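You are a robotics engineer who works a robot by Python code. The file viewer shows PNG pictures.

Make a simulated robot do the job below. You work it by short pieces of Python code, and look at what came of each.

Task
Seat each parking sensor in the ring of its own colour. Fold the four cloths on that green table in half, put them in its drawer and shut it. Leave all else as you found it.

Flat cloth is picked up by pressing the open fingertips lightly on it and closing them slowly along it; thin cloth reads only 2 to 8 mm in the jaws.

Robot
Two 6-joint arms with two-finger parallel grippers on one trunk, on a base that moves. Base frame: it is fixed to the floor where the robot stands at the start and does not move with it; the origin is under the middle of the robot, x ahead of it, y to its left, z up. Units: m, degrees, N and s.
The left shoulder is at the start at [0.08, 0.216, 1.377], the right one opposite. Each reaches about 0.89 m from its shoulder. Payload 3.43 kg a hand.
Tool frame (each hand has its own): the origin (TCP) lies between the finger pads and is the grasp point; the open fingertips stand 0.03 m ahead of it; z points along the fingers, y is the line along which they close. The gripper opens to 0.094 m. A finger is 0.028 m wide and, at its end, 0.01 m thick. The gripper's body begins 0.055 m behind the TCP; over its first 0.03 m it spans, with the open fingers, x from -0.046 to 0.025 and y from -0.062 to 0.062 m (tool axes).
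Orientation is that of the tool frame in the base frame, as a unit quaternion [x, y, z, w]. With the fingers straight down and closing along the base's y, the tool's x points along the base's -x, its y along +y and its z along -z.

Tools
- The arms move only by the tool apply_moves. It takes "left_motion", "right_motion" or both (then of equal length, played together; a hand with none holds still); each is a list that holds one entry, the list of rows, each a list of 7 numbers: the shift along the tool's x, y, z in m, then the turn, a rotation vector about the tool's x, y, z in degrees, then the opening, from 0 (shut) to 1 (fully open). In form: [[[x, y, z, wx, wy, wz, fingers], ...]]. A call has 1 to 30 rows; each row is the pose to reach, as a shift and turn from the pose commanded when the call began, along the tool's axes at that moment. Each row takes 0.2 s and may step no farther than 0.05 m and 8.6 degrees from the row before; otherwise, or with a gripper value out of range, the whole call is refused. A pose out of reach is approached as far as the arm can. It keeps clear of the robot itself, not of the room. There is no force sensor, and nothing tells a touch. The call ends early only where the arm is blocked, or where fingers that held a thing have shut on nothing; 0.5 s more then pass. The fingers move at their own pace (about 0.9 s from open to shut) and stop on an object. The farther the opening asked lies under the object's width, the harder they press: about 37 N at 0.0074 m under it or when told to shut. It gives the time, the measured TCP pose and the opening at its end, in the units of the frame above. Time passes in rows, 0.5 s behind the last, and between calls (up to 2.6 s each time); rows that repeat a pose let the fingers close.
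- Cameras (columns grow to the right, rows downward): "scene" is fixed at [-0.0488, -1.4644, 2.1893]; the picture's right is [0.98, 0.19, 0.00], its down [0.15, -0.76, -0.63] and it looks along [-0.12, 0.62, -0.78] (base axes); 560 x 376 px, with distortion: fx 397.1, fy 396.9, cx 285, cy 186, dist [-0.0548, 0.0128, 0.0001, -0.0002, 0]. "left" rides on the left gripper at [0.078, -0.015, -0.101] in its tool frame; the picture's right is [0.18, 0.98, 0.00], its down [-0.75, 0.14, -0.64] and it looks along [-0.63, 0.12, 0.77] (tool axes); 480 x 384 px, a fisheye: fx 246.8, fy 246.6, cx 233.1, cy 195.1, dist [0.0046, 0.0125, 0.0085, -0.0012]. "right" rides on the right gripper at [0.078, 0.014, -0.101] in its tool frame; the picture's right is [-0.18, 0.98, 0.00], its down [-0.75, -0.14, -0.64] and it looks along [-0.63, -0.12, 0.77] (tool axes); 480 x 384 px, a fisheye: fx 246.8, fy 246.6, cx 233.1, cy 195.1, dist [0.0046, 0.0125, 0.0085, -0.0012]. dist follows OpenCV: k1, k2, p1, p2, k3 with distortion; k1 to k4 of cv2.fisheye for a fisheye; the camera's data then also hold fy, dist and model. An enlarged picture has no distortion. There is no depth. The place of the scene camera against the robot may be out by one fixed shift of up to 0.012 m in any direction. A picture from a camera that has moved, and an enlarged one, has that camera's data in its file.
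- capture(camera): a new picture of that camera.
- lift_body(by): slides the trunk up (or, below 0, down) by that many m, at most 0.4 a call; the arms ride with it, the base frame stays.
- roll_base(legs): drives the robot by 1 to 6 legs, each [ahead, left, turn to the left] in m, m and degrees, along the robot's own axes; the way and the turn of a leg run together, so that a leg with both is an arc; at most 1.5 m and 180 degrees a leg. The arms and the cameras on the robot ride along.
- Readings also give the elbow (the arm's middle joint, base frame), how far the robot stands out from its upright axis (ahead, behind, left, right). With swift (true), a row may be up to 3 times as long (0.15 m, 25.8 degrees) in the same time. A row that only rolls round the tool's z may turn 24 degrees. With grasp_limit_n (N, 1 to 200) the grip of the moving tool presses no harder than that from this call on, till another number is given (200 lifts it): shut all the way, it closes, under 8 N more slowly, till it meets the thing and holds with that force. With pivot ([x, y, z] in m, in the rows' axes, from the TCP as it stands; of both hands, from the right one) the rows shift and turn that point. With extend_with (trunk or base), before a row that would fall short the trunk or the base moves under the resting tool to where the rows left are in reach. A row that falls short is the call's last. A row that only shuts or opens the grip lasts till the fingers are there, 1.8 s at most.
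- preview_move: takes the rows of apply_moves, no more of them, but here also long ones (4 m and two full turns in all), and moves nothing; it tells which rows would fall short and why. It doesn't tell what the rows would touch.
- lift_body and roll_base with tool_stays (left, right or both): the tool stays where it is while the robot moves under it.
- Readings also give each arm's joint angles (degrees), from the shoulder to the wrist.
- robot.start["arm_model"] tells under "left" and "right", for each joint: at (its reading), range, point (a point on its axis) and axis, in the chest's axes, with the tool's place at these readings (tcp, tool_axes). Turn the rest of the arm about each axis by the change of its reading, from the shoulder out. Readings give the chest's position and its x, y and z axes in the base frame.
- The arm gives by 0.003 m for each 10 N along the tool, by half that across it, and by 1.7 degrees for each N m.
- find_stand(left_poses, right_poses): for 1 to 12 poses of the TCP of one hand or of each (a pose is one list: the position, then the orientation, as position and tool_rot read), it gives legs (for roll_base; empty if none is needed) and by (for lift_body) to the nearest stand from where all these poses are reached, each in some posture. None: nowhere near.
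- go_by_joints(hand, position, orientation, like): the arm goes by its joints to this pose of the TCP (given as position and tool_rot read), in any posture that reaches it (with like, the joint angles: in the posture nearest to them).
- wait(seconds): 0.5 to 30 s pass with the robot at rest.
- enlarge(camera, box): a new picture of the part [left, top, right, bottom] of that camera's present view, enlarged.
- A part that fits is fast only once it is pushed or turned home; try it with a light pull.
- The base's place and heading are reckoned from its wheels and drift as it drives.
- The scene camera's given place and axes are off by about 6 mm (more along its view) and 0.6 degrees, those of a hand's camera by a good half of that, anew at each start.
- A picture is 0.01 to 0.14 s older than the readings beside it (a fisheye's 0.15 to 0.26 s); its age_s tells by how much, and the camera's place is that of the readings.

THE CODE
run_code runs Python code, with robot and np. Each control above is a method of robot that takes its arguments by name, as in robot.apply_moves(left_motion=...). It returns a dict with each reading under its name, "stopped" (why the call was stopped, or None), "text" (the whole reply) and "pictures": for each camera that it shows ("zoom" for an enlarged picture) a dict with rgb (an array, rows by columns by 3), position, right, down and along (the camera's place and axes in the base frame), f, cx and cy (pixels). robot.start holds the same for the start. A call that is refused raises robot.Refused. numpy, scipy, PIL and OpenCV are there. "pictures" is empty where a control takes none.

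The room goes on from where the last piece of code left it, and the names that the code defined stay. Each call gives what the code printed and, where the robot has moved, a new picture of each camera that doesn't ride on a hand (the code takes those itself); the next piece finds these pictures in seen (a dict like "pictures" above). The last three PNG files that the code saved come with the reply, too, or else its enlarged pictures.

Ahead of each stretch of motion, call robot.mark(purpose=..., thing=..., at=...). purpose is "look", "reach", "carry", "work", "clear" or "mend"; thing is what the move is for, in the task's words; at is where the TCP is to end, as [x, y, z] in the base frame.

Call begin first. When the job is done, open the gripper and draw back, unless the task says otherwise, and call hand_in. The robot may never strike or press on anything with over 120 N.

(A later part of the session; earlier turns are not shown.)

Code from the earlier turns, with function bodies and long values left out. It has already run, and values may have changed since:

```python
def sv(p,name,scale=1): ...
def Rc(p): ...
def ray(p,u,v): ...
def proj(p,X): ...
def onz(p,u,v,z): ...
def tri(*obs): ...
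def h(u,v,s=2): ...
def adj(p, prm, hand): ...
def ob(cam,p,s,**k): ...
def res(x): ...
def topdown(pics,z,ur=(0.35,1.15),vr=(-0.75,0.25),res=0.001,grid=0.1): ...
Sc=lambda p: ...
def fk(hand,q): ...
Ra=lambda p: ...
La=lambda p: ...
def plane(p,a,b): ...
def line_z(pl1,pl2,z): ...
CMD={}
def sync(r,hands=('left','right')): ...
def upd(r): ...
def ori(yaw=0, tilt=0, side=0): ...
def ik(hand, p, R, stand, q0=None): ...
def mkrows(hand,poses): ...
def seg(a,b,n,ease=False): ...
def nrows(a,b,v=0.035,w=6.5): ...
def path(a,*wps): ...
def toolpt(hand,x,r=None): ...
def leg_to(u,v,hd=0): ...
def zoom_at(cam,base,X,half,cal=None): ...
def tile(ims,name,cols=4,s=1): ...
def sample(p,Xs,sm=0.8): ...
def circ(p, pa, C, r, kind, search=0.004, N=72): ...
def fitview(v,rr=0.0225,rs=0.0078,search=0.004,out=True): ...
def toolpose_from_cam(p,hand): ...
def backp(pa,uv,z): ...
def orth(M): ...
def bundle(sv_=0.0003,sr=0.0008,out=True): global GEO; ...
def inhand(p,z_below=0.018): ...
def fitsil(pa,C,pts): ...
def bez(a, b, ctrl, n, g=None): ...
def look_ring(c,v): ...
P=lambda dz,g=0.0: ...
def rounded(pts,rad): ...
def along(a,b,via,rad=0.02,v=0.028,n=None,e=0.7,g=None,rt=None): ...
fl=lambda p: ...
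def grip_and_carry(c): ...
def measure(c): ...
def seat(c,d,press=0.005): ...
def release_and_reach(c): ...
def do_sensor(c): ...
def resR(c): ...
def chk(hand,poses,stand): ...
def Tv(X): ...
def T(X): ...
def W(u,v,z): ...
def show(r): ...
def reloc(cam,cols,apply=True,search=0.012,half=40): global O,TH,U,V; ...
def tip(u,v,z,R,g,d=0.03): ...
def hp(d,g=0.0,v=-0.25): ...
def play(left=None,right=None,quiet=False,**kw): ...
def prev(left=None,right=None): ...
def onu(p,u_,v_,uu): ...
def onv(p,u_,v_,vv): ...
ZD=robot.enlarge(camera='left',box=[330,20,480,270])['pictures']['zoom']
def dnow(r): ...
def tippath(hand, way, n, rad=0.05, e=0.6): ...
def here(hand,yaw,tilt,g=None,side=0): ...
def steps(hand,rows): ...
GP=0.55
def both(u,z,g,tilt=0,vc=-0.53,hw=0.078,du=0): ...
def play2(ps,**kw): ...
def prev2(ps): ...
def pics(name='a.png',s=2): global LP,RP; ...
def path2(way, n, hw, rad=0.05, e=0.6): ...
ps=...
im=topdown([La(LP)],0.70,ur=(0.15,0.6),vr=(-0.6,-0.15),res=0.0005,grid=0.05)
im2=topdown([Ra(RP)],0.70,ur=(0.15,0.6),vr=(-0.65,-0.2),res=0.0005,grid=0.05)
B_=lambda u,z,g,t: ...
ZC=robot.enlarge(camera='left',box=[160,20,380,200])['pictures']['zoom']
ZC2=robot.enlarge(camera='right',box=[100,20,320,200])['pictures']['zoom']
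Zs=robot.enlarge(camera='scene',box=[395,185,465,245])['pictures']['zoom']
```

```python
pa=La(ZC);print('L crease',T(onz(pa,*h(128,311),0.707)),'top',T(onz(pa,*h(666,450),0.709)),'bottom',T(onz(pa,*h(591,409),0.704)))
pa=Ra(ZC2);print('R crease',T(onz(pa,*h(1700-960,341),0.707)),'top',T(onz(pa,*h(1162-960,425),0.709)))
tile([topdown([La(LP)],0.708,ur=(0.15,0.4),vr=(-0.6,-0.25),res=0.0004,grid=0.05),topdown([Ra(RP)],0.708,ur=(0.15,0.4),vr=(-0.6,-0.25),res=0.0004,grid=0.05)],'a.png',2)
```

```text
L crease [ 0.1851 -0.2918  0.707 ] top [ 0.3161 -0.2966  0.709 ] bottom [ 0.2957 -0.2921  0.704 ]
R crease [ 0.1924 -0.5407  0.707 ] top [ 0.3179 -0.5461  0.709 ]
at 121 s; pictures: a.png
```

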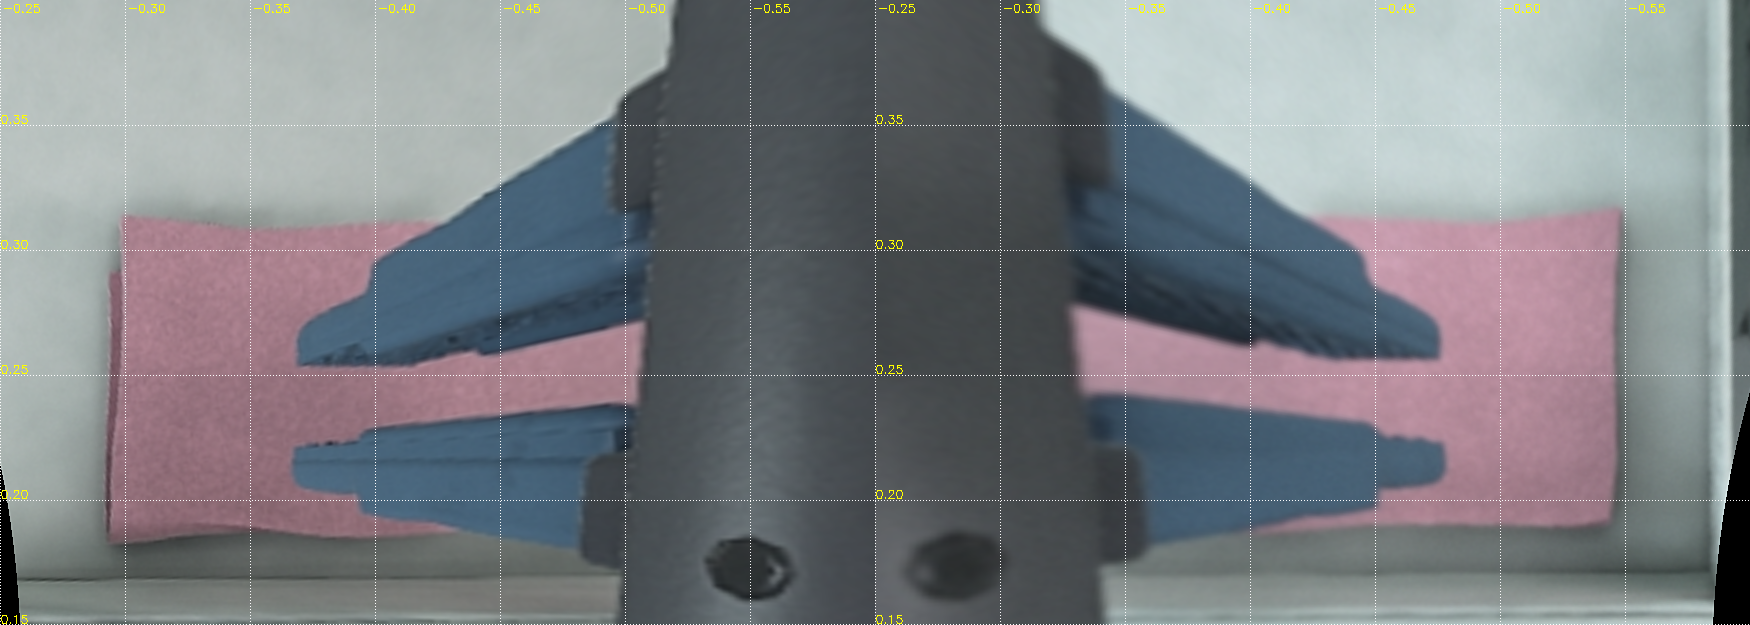

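```python
def path2(way,n,rad=0.05,e=0.6):
    # way: (u,vc,z,tilt,grip,hw)
    Ls=tippath('left',[(u,v+hw,z,-90,t,g) for u,v,z,t,g,hw in way],n,rad,e);Rs=tippath('right',[(u,v-hw,z,90,t,g) for u,v,z,t,g,hw in way],n,rad,e)
    return list(zip(Ls,Rs))
def ok2(ps):
    print(steps('left',[p[0] for p in ps]),steps('right',[p[1] for p in ps]));good=True
    p=prev2(ps if len(ps)<=30 else ps[1::2]);return 'fall short' not in p['text']
for hand,v,y in(('left',-0.435,-90),('right',-0.615,90)):
    s_=0.105
    chk(hand,[('press',tip(0.79,v,0.812,ori(y,45),0)),('end',tip(0.52,v,0.812,ori(y,45),0)),('hover',tip(0.61,v,0.84,ori(y,0),0)),('pinch',tip(0.61,v,0.802,ori(y,0),0)),('lift',tip(0.6,v,0.925,ori(y,20),0)),('a',tip(0.47,v,0.92,ori(y,32),0)),('b',tip(0.435,v+s_,0.88,ori(y,32),0)),('c',tip(0.435,v+s_,0.815,ori(y,32),0)),('d',tip(0.33,v+s_,0.713,ori(y,32),0))],(-0.0445,-0.452,-0.45,1.24))
ps=path2([(0.225,-0.42,0.787,5,0.2,0.078),(0.42,-0.50,0.90,28,0.1,0.085),(0.735,-0.527,0.96,45,0.0,0.09)],15,0.1)
if ok2(ps):
    robot.mark(purpose='reach',thing='grey cloth',at=fl(both(0.79,0.812,0,45,-0.527,0.09)[0][0]))
    r=play2(ps,quiet=True)
    r=robot.lift_body(by=-0.111);upd(r);sync(r);show(r);pics()
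    tile([topdown([La(LP)],0.805,(0.65,1.05),(-0.72,-0.3),0.0005,0.05),topdown([Ra(RP)],0.805,(0.65,1.05),(-0.72,-0.3),0.0005,0.05)],'b.png',2)
```

```text
left press [-18.  51.   0.  33. -19. -43. -62.] 0.0 [ 0.33 -0.33  1.04]
left end [-32.   5.   0. 109. -23. -75. -60.] 0.0 [ 0.1  -0.27  0.88]
left hover [ -19.   47.    0.   59.   -0. -106.  -71.] 0.0 [ 0.31 -0.33  1.02]
left pinch [ -19.   46.    0.   54.   -0. -100.  -71.] 0.0 [ 0.31 -0.33  1.02]
left lift [ -22.   38.    0.   91.   -8. -110.  -72.] 0.0 [ 0.27 -0.33  0.98]
left a [ -32.   16.    0.  124.  -18. -111.  -68.] 0.0 [ 0.15 -0.31  0.9 ]
left b [ -18.    1.    0.  135.  -10. -105.  -77.] 0.0 [ 0.08 -0.25  0.88]
left c [-18.  -6.   0. 128. -10. -92. -74.] 0.0 [ 0.04 -0.24  0.88]
left d [-28. -26.   0. 125. -16. -71. -60.] 0.0 [-0.07 -0.18  0.9 ]
right press [ -6.  43.   0.  50.  -5. -48. -83.] 0.0 [ 0.31 -0.64  1.  ]
right end [-10.  -2.   0. 118.  -7. -71. -81.] 0.0 [ 0.05 -0.66  0.88]
right hover [  -6.   42.    0.   69.    0. -111.  -85.] 0.0 [ 0.3  -0.64  1.  ]
right pinch [  -6.   40.    0.   65.    0. -105.  -85.] 0.0 [ 0.3  -0.64  0.99]
right lift [  -7.   33.    0.   99.   -2. -113.  -85.] 0.0 [ 0.26 -0.64  0.96]
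right a [ -10.    9.    0.  134.   -5. -111.  -84.] 0.0 [ 0.13 -0.65  0.89]
right b [ -30.    5.    0.  130.  -16. -106.  -69.] 0.0 [ 0.09 -0.63  0.88]
right c [-30.  -1.   0. 123. -15. -93. -65.] 0.0 [ 0.06 -0.65  0.88]
right d [-43. -19.   0. 121. -22. -78. -47.] 0.0 [-0.03 -0.73  0.89]
(np.float64(0.047), np.float64(4.5)) (np.float64(0.047), np.float64(4.4))
every row is in reach
t 126.4 stopped None base [0.0749, -0.4505, 14.8] uv [-0.0445 -0.4521] chest z 1.2408
  left tip [ 0.7349 -0.4373  0.8492] err mm [0. 0. 0.] deg [0. 0. 0.] w 0.0 [-20.5, 37.6, 0.0, 66.0, -16.3, -61.5, -67.2]
  right tip [ 0.7353 -0.6169  0.8498] err mm [0. 0. 0.] deg [0. 0. 0.] w 0.0 [-5.6, 31.7, 0.0, 76.5, -4.3, -63.4, -84.3]
at 126 s; pictures: scene, a.png, b.png
```

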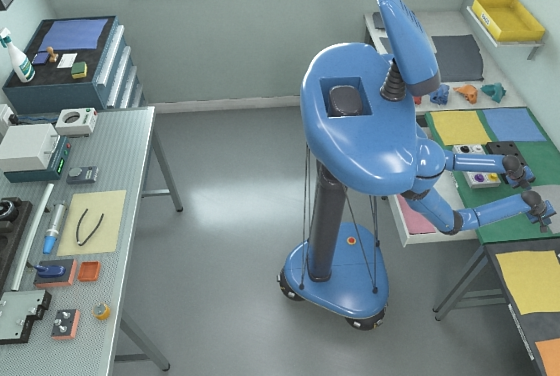

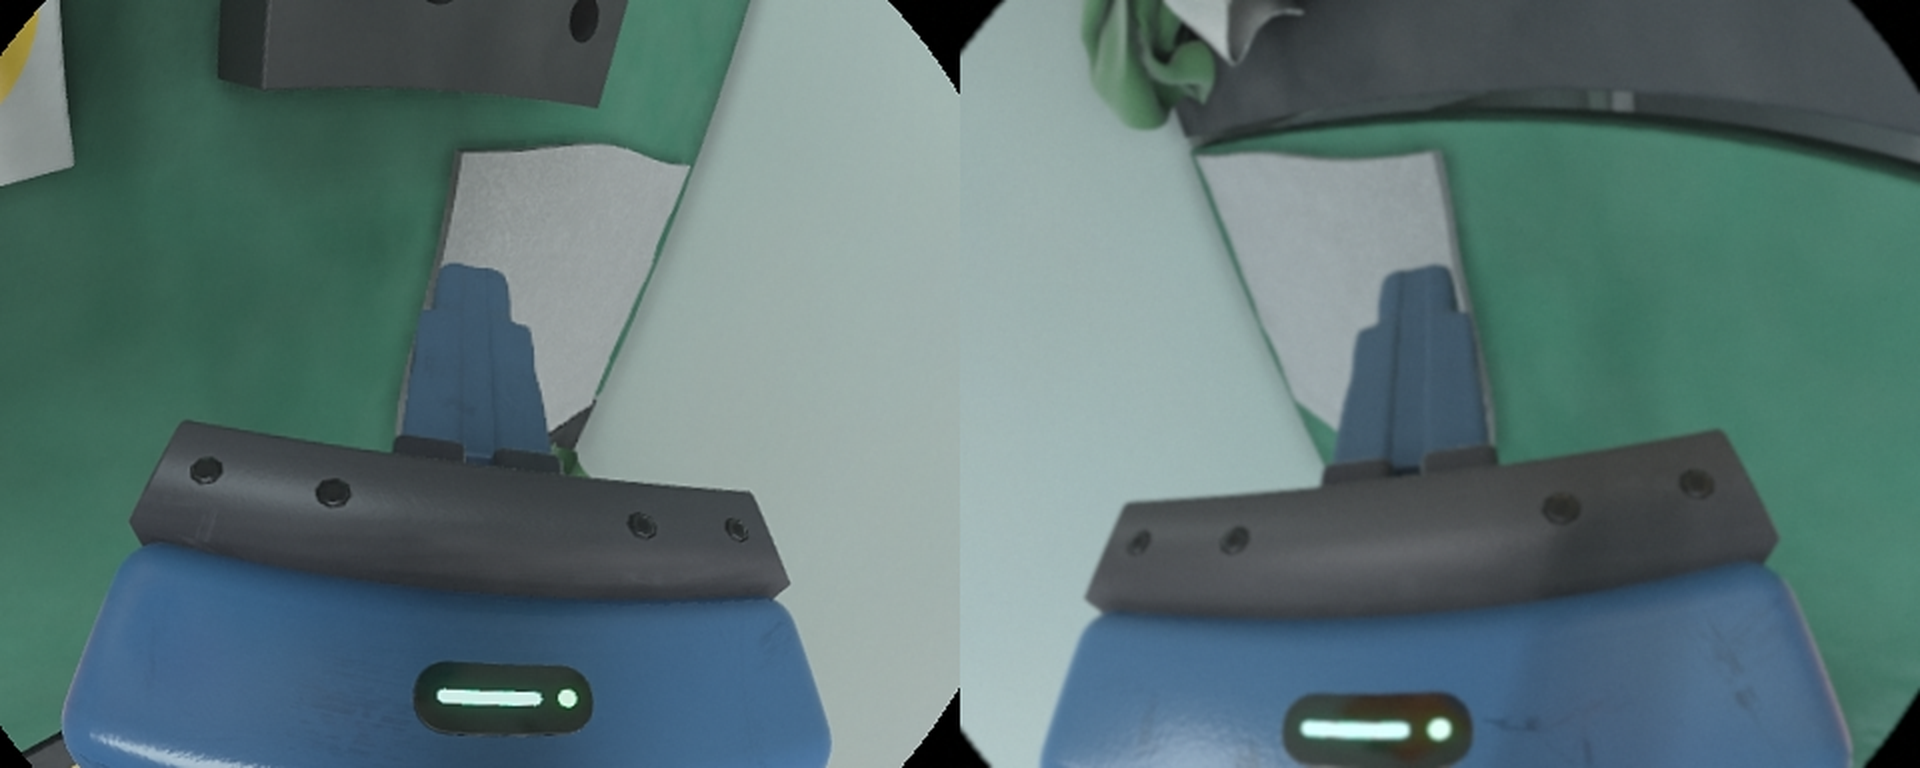

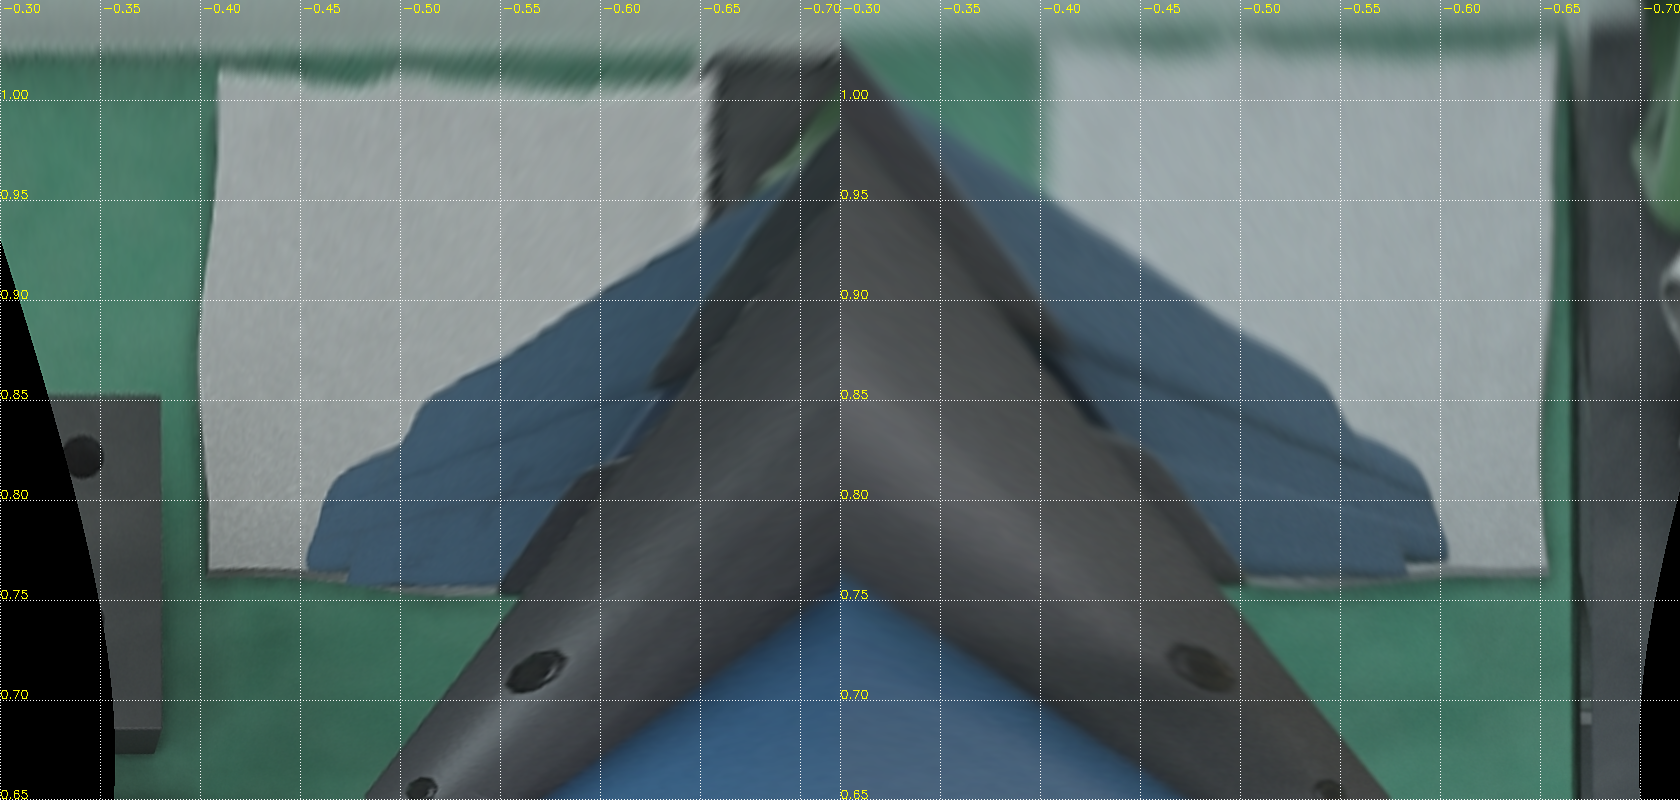

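```python
D_=lambda u,z,t=45,g=0:both(u,z,g,t,-0.528,0.09)
ps=[D_(0.748,0.844),D_(0.77,0.833),D_(0.786,0.821),D_(0.792,0.812),D_(0.792,0.808),D_(0.792,0.808)]
if ok2(ps): r=play2(ps);pics()
```

```text
(np.float64(0.025), np.float64(0.1)) (np.float64(0.025), np.float64(0.3))
every row is in reach
t 127.9 stopped None base [0.0748, -0.4504, 14.8] uv [-0.0446 -0.452 ] chest z 1.2409
  left tip [ 0.7923 -0.4377  0.8098] err mm [0.2 0.3 1.7] deg [-0.3  -0.02 -0.04] w 0.0 [-18.7, 53.2, 0.0, 29.2, -20.5, -40.4, -60.6]
  right tip [ 0.7919 -0.6182  0.8104] err mm [-0.2 -0.   2.3] deg [0.21 0.36 0.17] w 0.0 [-5.1, 42.7, 0.0, 49.6, -5.3, -47.3, -82.7]
at 128 s; pictures: scene, a.png
```

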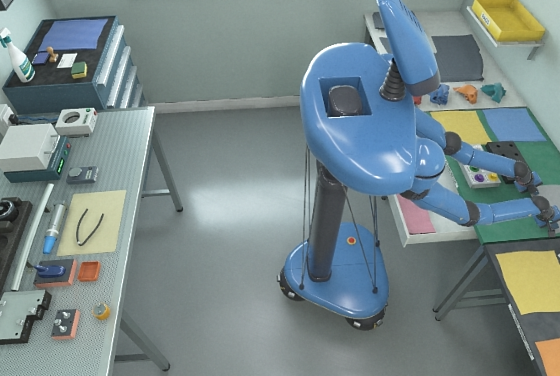

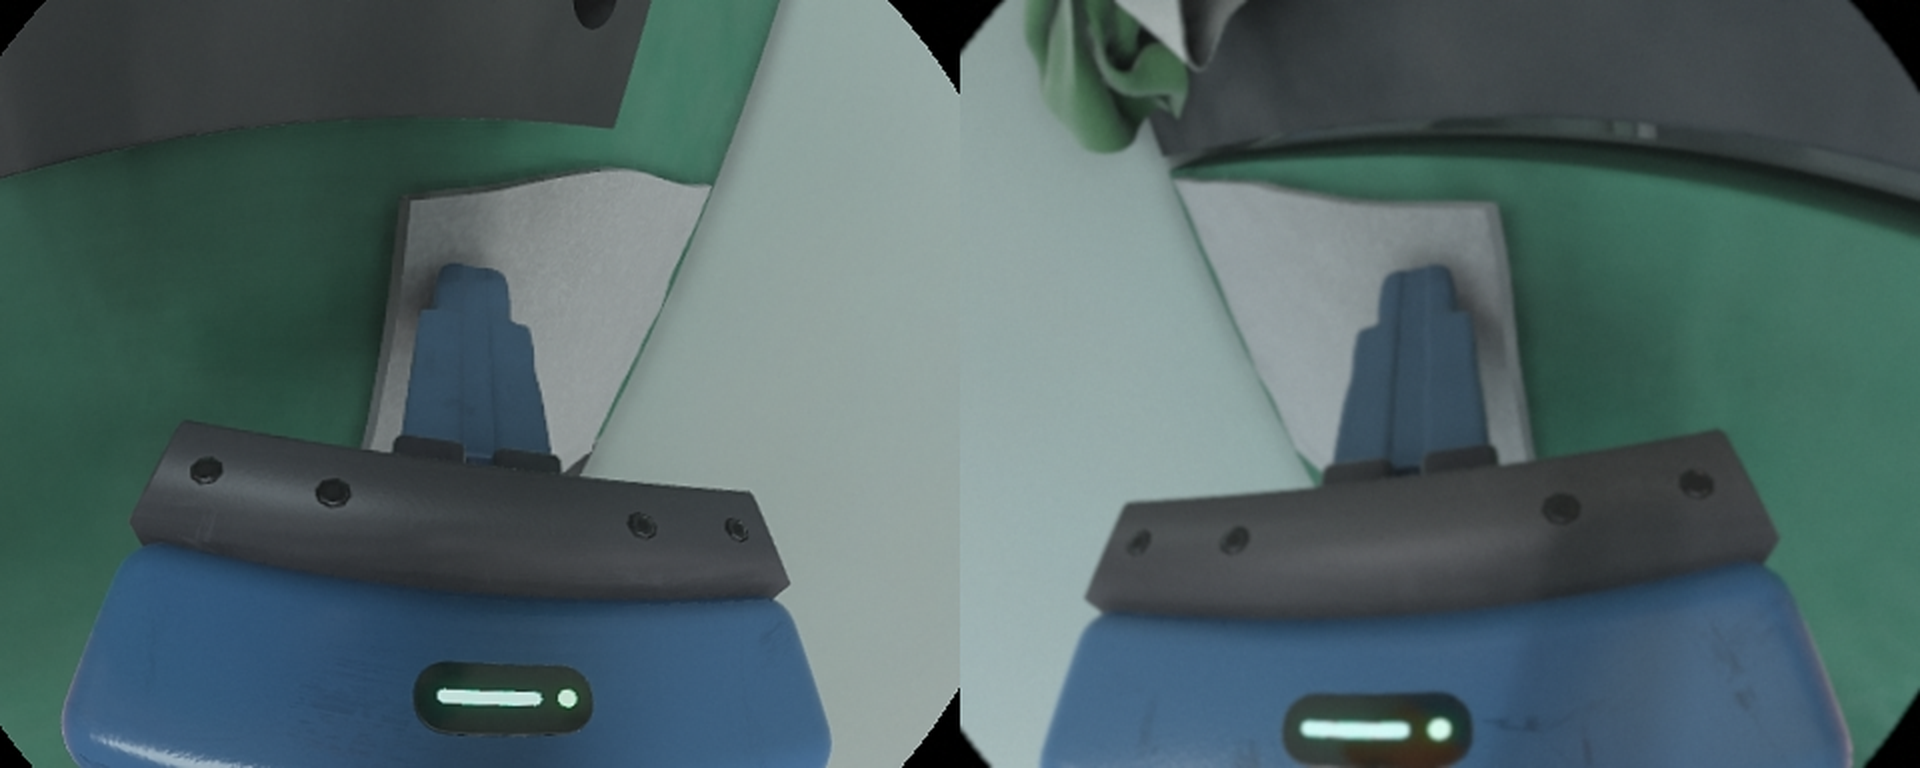

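```python
def ease(n,e=0.7): return [(1-e)*t+e*(3*t*t-2*t**3) for t in np.arange(1,n+1)/n]
ps=[D_(0.792-0.274*s,0.8082) for s in ease(15)]
robot.mark(purpose='work',thing='grey cloth',at=fl(ps[-1][0][0]))
if ok2(ps): r=play2(ps);pics()
```

```text
(np.float64(0.025), np.float64(0.0)) (np.float64(0.025), np.float64(0.0))
every row is in reach
t 131.2 stopped None base [0.0749, -0.4504, 14.8] uv [-0.0445 -0.452 ] chest z 1.2408
  left tip [ 0.5198 -0.4374  0.8097] err mm [1.6 0.6 1.3] deg [-0.65 -0.05 -0.08] w 0.0 [-32.3, 4.7, 0.0, 108.6, -23.4, -73.9, -59.1]
  right tip [ 0.5202 -0.617   0.8101] err mm [2.  1.1 1.7] deg [0.62 0.3  0.09] w 0.0 [-9.6, -3.3, 0.0, 117.8, -7.5, -69.5, -80.5]
at 131 s; pictures: scene, a.png
```

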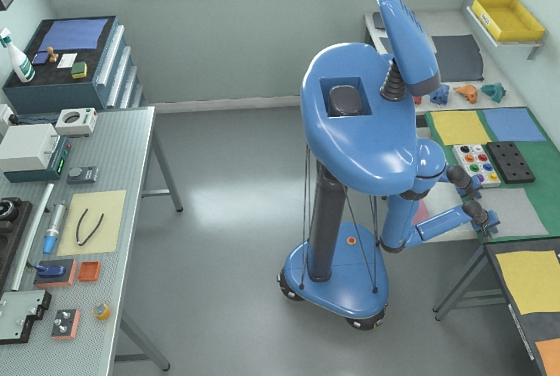

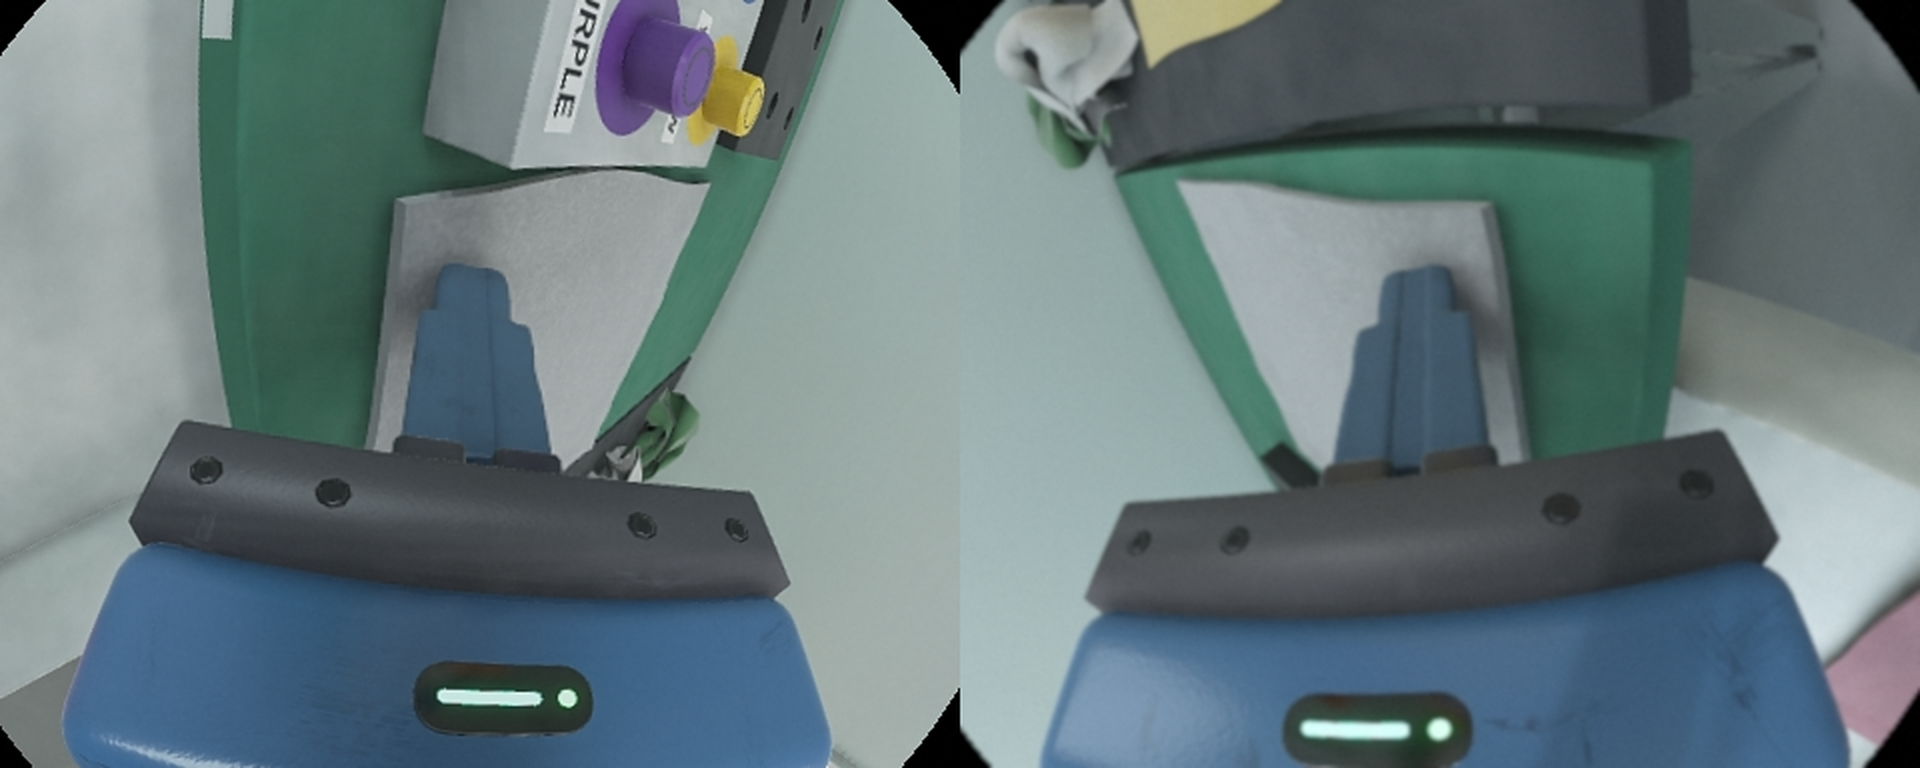

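```python
ps=[D_(0.518,0.815)]+path2([(0.518,-0.528,0.815,45,0,0.09),(0.525,-0.528,0.835,40,0.1,0.09),(0.62,-0.528,0.835,0,GP,0.09)],9,0.03,0.3)
robot.mark(purpose='reach',thing='grey cloth',at=fl(both(0.62,0.8022,GP,0,-0.528,0.09)[0][0]))
def corners(p,z,ur,vr,side):
    # the cloth's two outer corners from a rectified view
    pass
if ok2(ps):
    r=play2(ps+[ps[-1]]*2);pics()
    tile([topdown([La(LP)],0.805,(0.44,0.80),(-0.70,-0.36),0.0004,0.05),topdown([Ra(RP)],0.805,(0.44,0.80),(-0.70,-0.36),0.0004,0.05)],'b.png',2)
```

```text
(np.float64(0.017), np.float64(6.2)) (np.float64(0.017), np.float64(6.2))
every row is in reach
t 133.9 stopped None base [0.0748, -0.4505, 14.8] uv [-0.0446 -0.4521] chest z 1.2408
  left tip [ 0.6195 -0.4377  0.8346] err mm [-0.4  0.2 -0.4] deg [0.07 0.09 0.08] w 0.0521 [-18.9, 49.3, 0.0, 53.9, -0.1, -103.4, -71.1]
  right tip [ 0.6192 -0.6178  0.8346] err mm [-0.8  0.1 -0.4] deg [ 0.02 -0.16  0.33] w 0.0521 [-5.0, 42.7, 0.0, 66.5, 0.2, -109.2, -84.7]
at 134 s; pictures: scene, a.png, b.png
```

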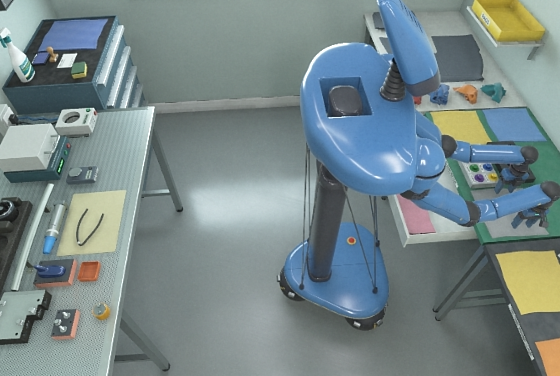

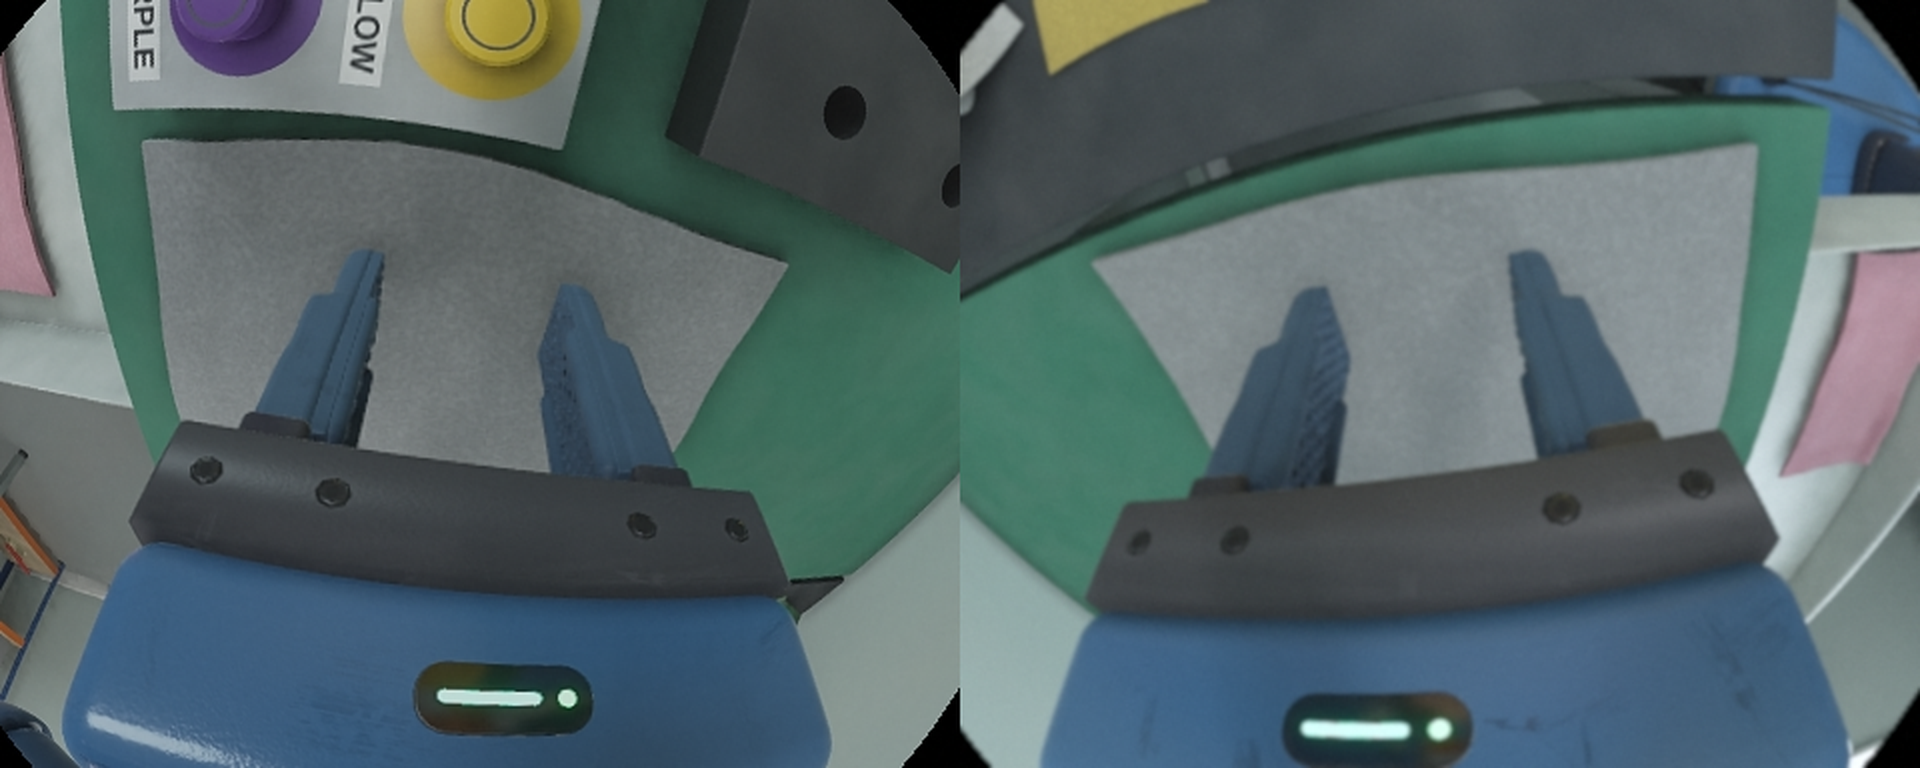

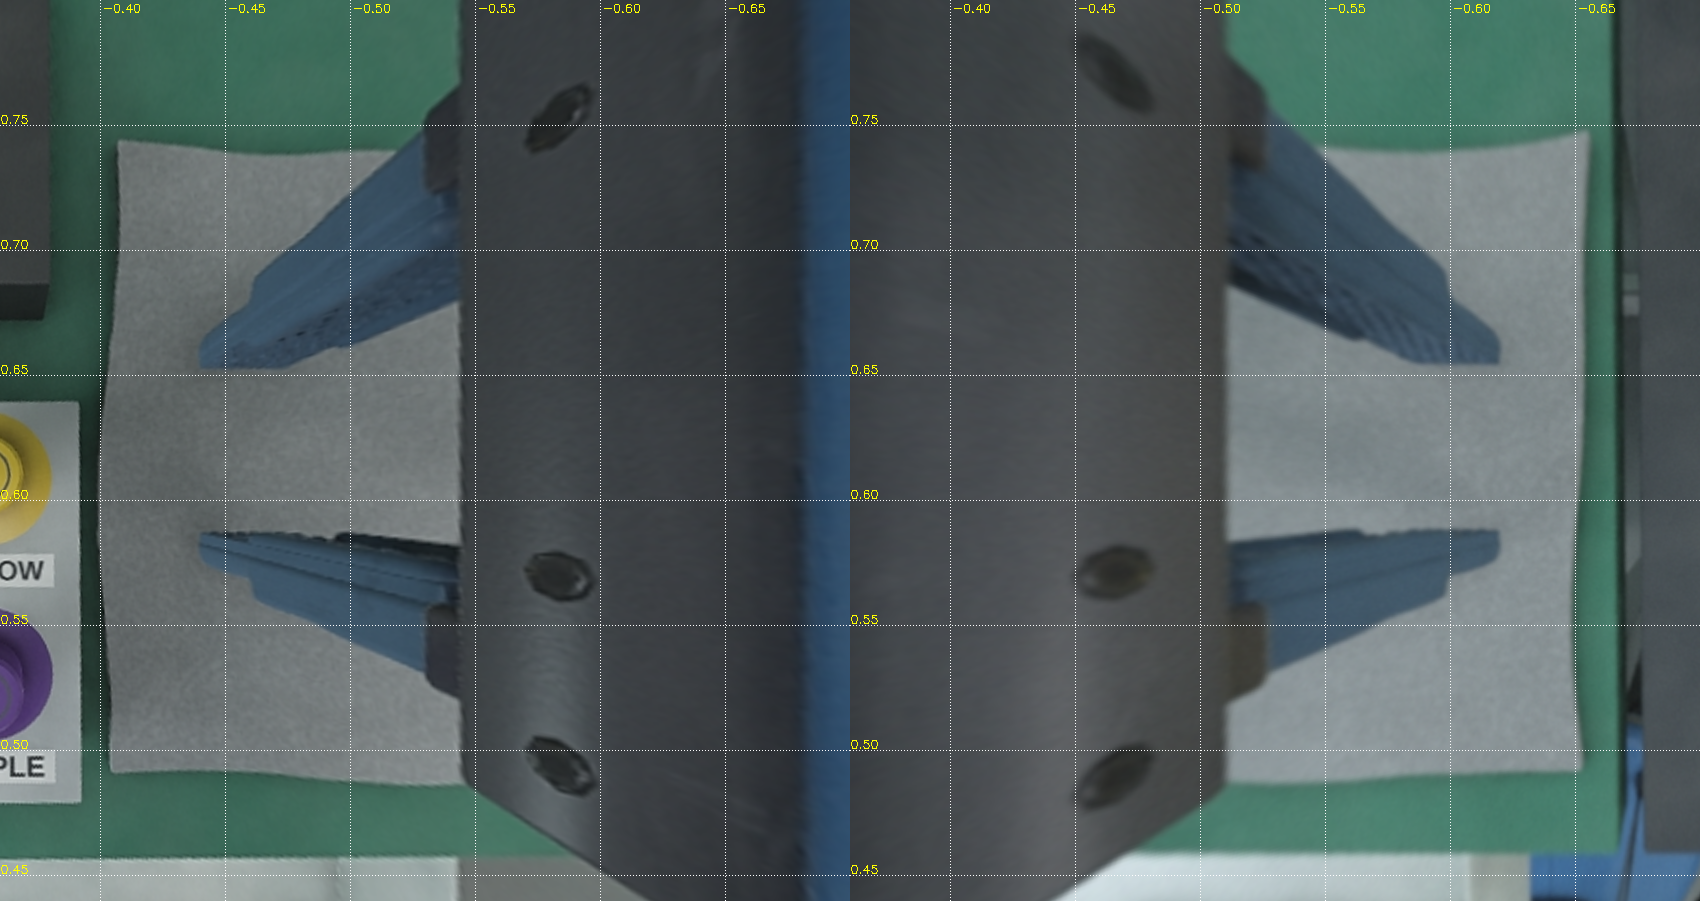

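```python
def pinch(u,vc,du=0,hw=0.095,z=0.8024):
    P_=lambda zz,g:both(u,zz,g,0,vc,hw,du)
    ps=[P_(zz,GP) for zz in(0.824,0.812,0.805,z)]
    assert ok2(ps)
    r=play2(ps+[ps[-1]])
    for k in('left','right'):
        e=r[k+'_position'][2]-CMD[k][0][2]
        assert 0.0006<e<0.004,'touch unsure'
    robot.mark(purpose='work',thing=CL+' cloth',at=fl(P_(0.925,0)[0][0]))
    r=play2([P_(z,g) for g in(0.46,0.36,0.26,0.16,0.0)])
    assert all(0.002<r[k+'_gripper_width']<0.009 for k in('left','right')),'pinch unsure'
    return r
CL='grey'
r=pinch(0.622,-0.528,-0.0005);pics('b.png')
ps=[both(0.622,0.807,0,0,-0.528,0.095)]+path2([(0.622,-0.528,0.807,0,0,0.095),(0.62,-0.528,0.85,4,0,0.095),(0.605,-0.528,0.927,21,0,0.0955)],9,0.03,0.5)
if ok2(ps): r=play2(ps+[ps[-1]]);pics()
Zs=robot.enlarge(camera='scene',box=[465,170,560,245])['pictures']['zoom'];sv(Zs,'c.png',2)
```

```text
(np.float64(0.012), np.float64(0.0)) (np.float64(0.012), np.float64(0.0))
every row is in reach
t 135.0 stopped None base [0.0748, -0.4505, 14.8] uv [-0.0446 -0.4521] chest z 1.2409
  left tip [ 0.622  -0.4328  0.8039] err mm [0.5 0.2 1.5] deg [-0.09  0.07  0.08] w 0.0521 [-18.4, 49.0, 0.0, 49.0, -0.1, -98.0, -71.6]
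  right tip [ 0.6222 -0.6221  0.8044] err mm [-0.4  0.8  2. ] deg [ 0.18 -0.14  0.33] w 0.0521 [-4.6, 42.2, 0.0, 62.0, 0.1, -104.0, -85.2]
t 142.0 stopped None base [0.0749, -0.4505, 14.8] uv [-0.0445 -0.4521] chest z 1.2408
  left tip [ 0.6216 -0.4331  0.8039] err mm [ 0.2 -0.1  1.5] deg [0.16 0.02 0.08] w 0.0062 [-18.4, 49.2, 0.0, 48.6, 0.1, -98.0, -71.7]
  right tip [ 0.6216 -0.6223  0.8043] err mm [-1.1  0.7  1.9] deg [0.32 0.04 0.17] w 0.0067 [-4.6, 42.0, 0.0, 62.3, 0.0, -104.1, -85.3]
(np.float64(0.017), np.float64(3.6)) (np.float64(0.017), np.float64(3.6))
every row is in reach
t 144.9 stopped None base [0.0749, -0.4504, 14.8] uv [-0.0445 -0.452 ] chest z 1.2407
  left tip [ 0.6048 -0.4322  0.9259] err mm [-0.1  0.3 -1.1] deg [ 0.12 -0.07  0.32] w 0.0058 [-21.8, 37.5, 0.0, 91.1, -8.1, -108.9, -72.3]
  right tip [ 0.6046 -0.6232  0.9262] err mm [-0.4  0.3 -0.8] deg [ 0.   -0.18  0.27] w 0.006 [-5.4, 32.9, 0.0, 100.0, -1.9, -111.9, -85.5]
at 146 s; pictures: scene, b.png, a.png, c.png
```

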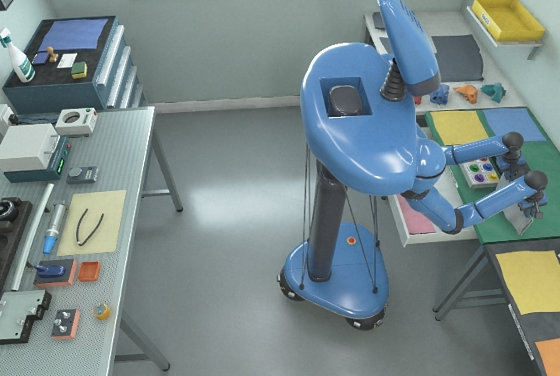

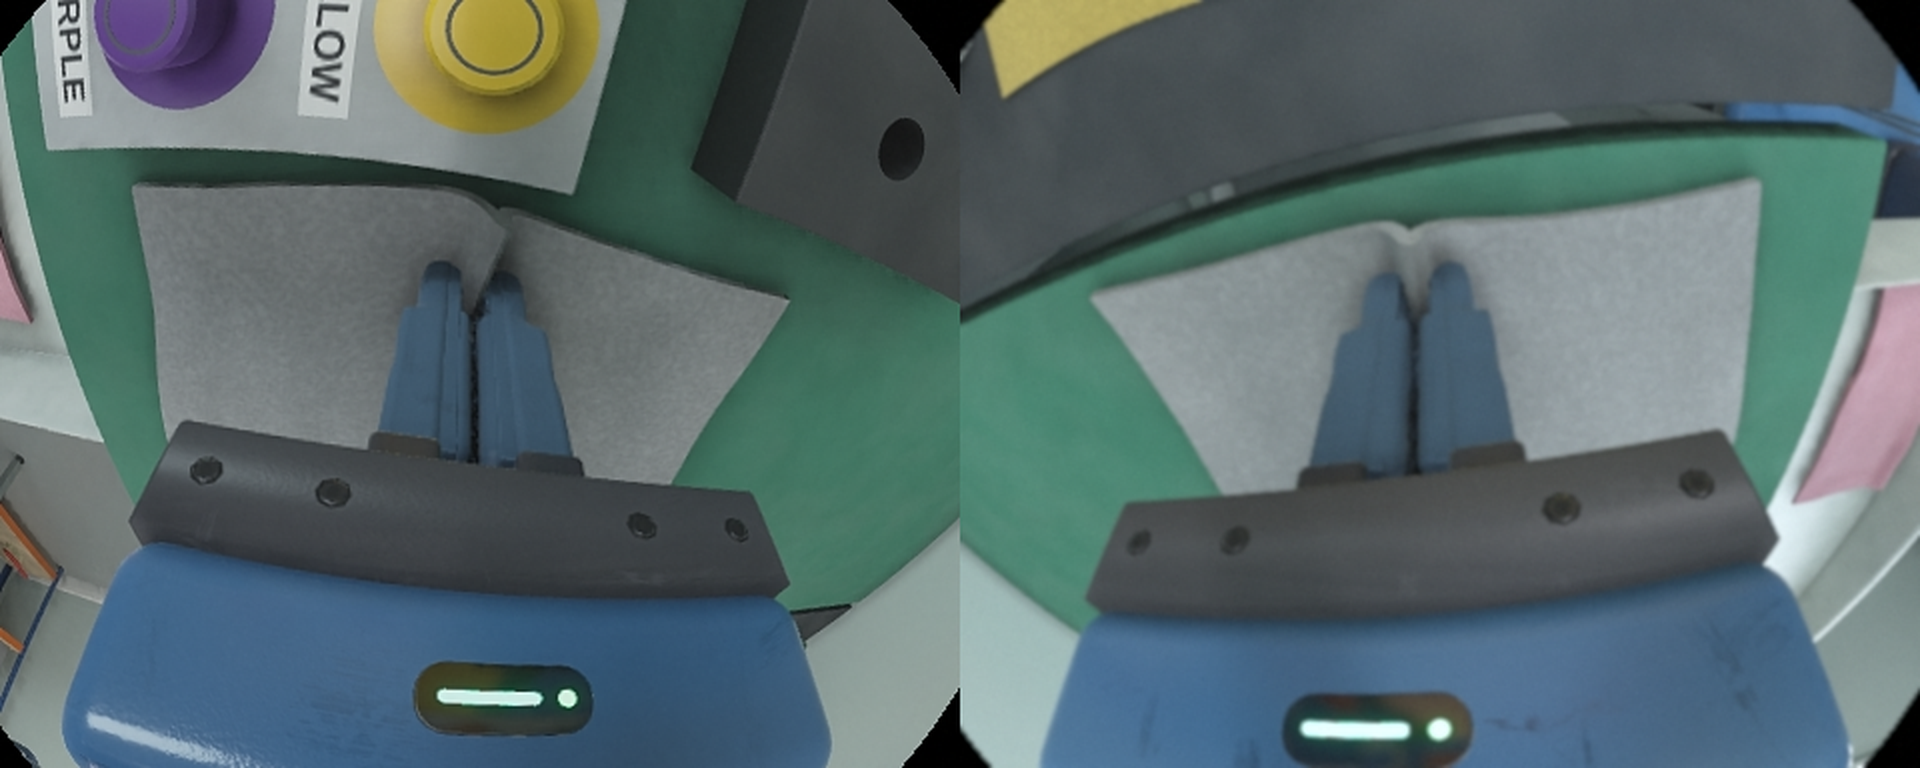

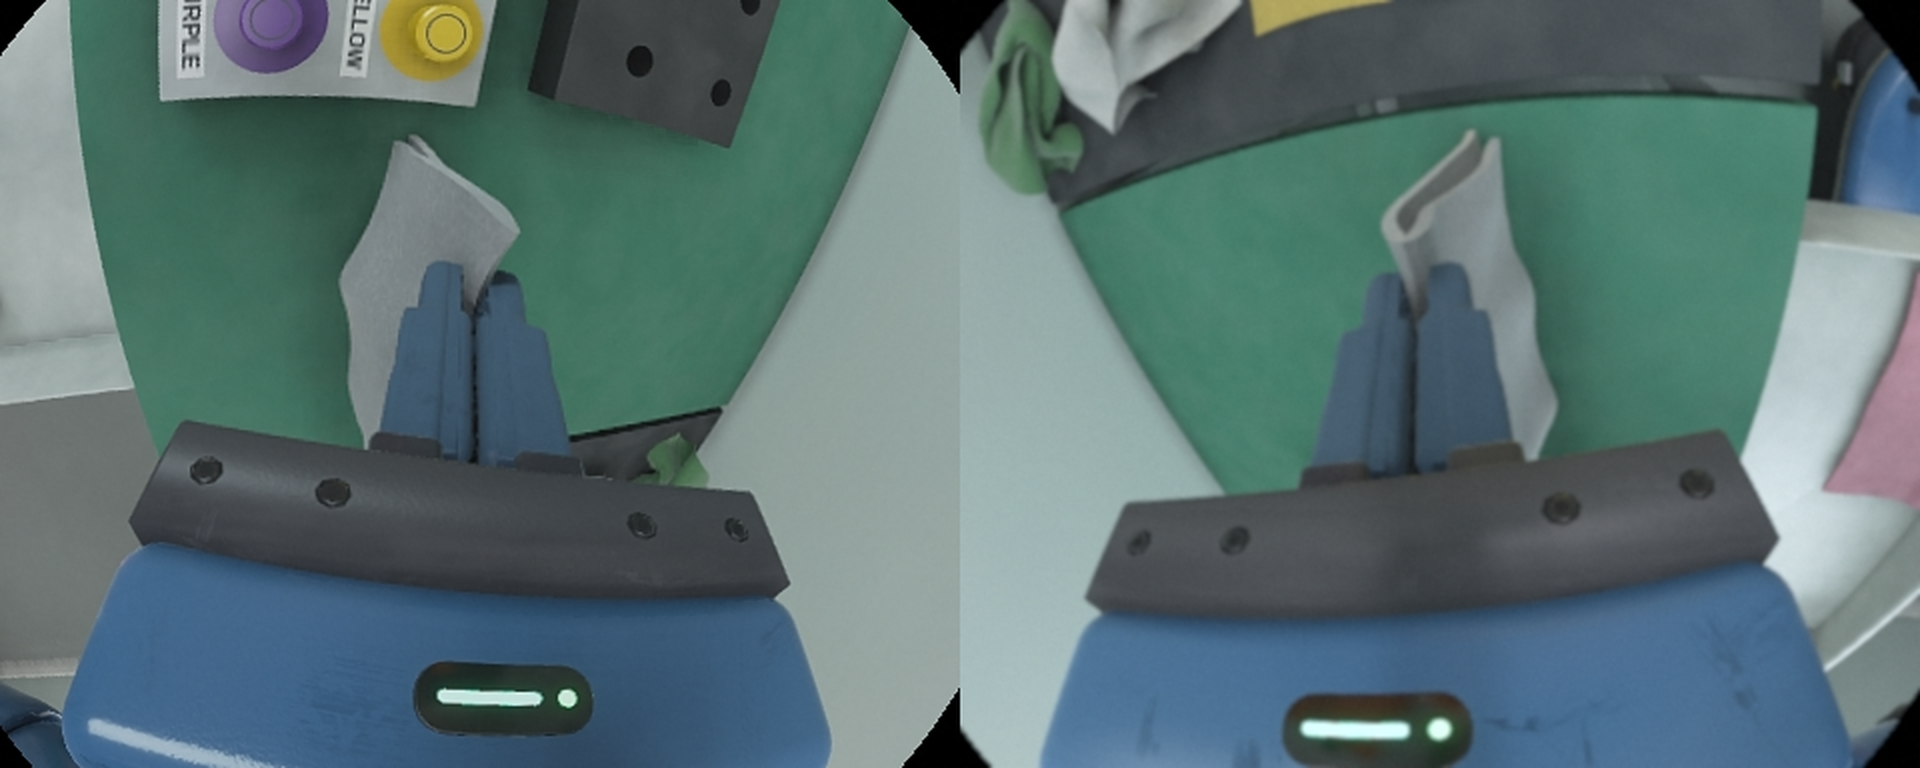

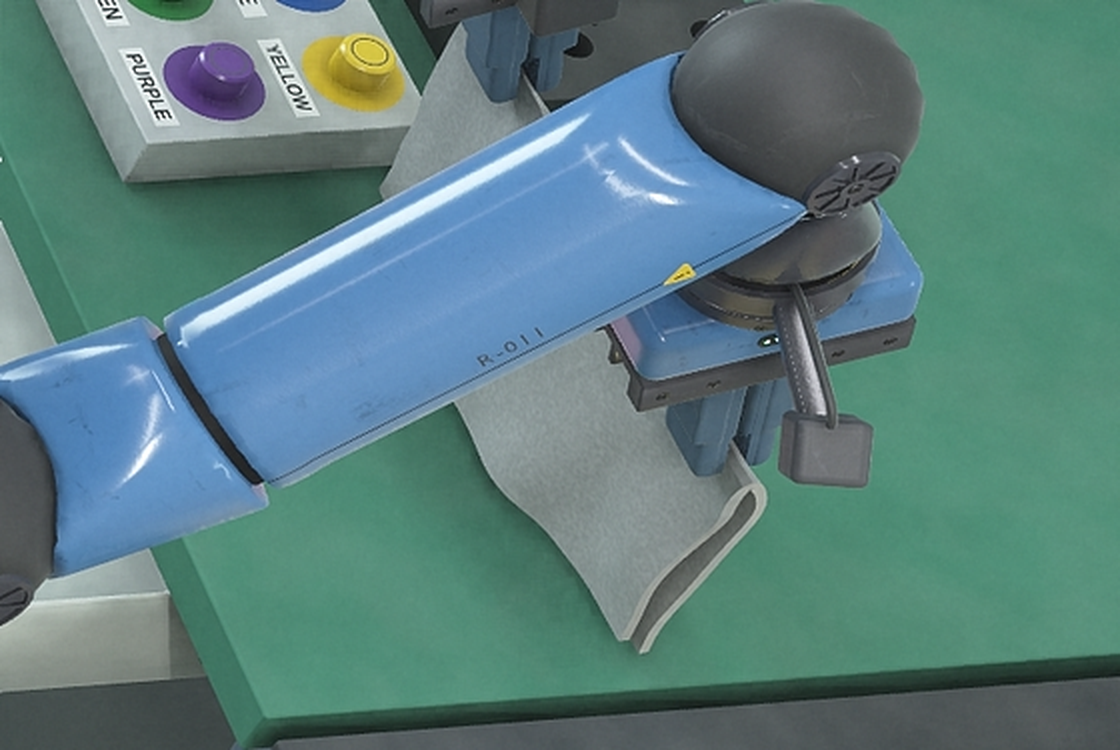

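```python
HW=0.0975
ps=path2([(0.605,-0.528,0.927,21,0,0.0955),(0.47,-0.522,0.925,33,0,HW),(0.436,-0.42,0.895,33,0,HW),(0.434,-0.42,0.818,32,0,HW),(0.395,-0.42,0.80,32,0,HW),(0.352,-0.42,0.76,32,0,HW),(0.323,-0.42,0.717,32,0,HW)],24,0.03,0.4)
robot.mark(purpose='carry',thing='grey cloth',at=fl(ps[-1][0][0]))
if ok2(ps):
    r=play2(ps+[ps[-1]]);pics()
    Zs=robot.enlarge(camera='scene',box=[395,175,490,245])['pictures']['zoom'];sv(Zs,'c.png',2)
```

```text
(np.float64(0.023), np.float64(1.9)) (np.float64(0.023), np.float64(1.9))
every row is in reach
t 151.0 stopped None base [0.0749, -0.4505, 14.8] uv [-0.0445 -0.4521] chest z 1.2407
  left tip [ 0.3222 -0.3219  0.7179] err mm [-0.8  0.8  0.9] deg [-0.08 -0.38  0.13] w 0.0058 [-27.2, -28.2, 0.0, 127.2, -14.7, -70.3, -61.5]
  right tip [ 0.3226 -0.5154  0.7171] err mm [-0.6  2.  -0. ] deg [ 0.52 -0.21  0.28] w 0.0043 [-43.7, -21.3, 0.0, 122.6, -22.2, -77.4, -45.8]
at 151 s; pictures: scene, a.png, c.png
```

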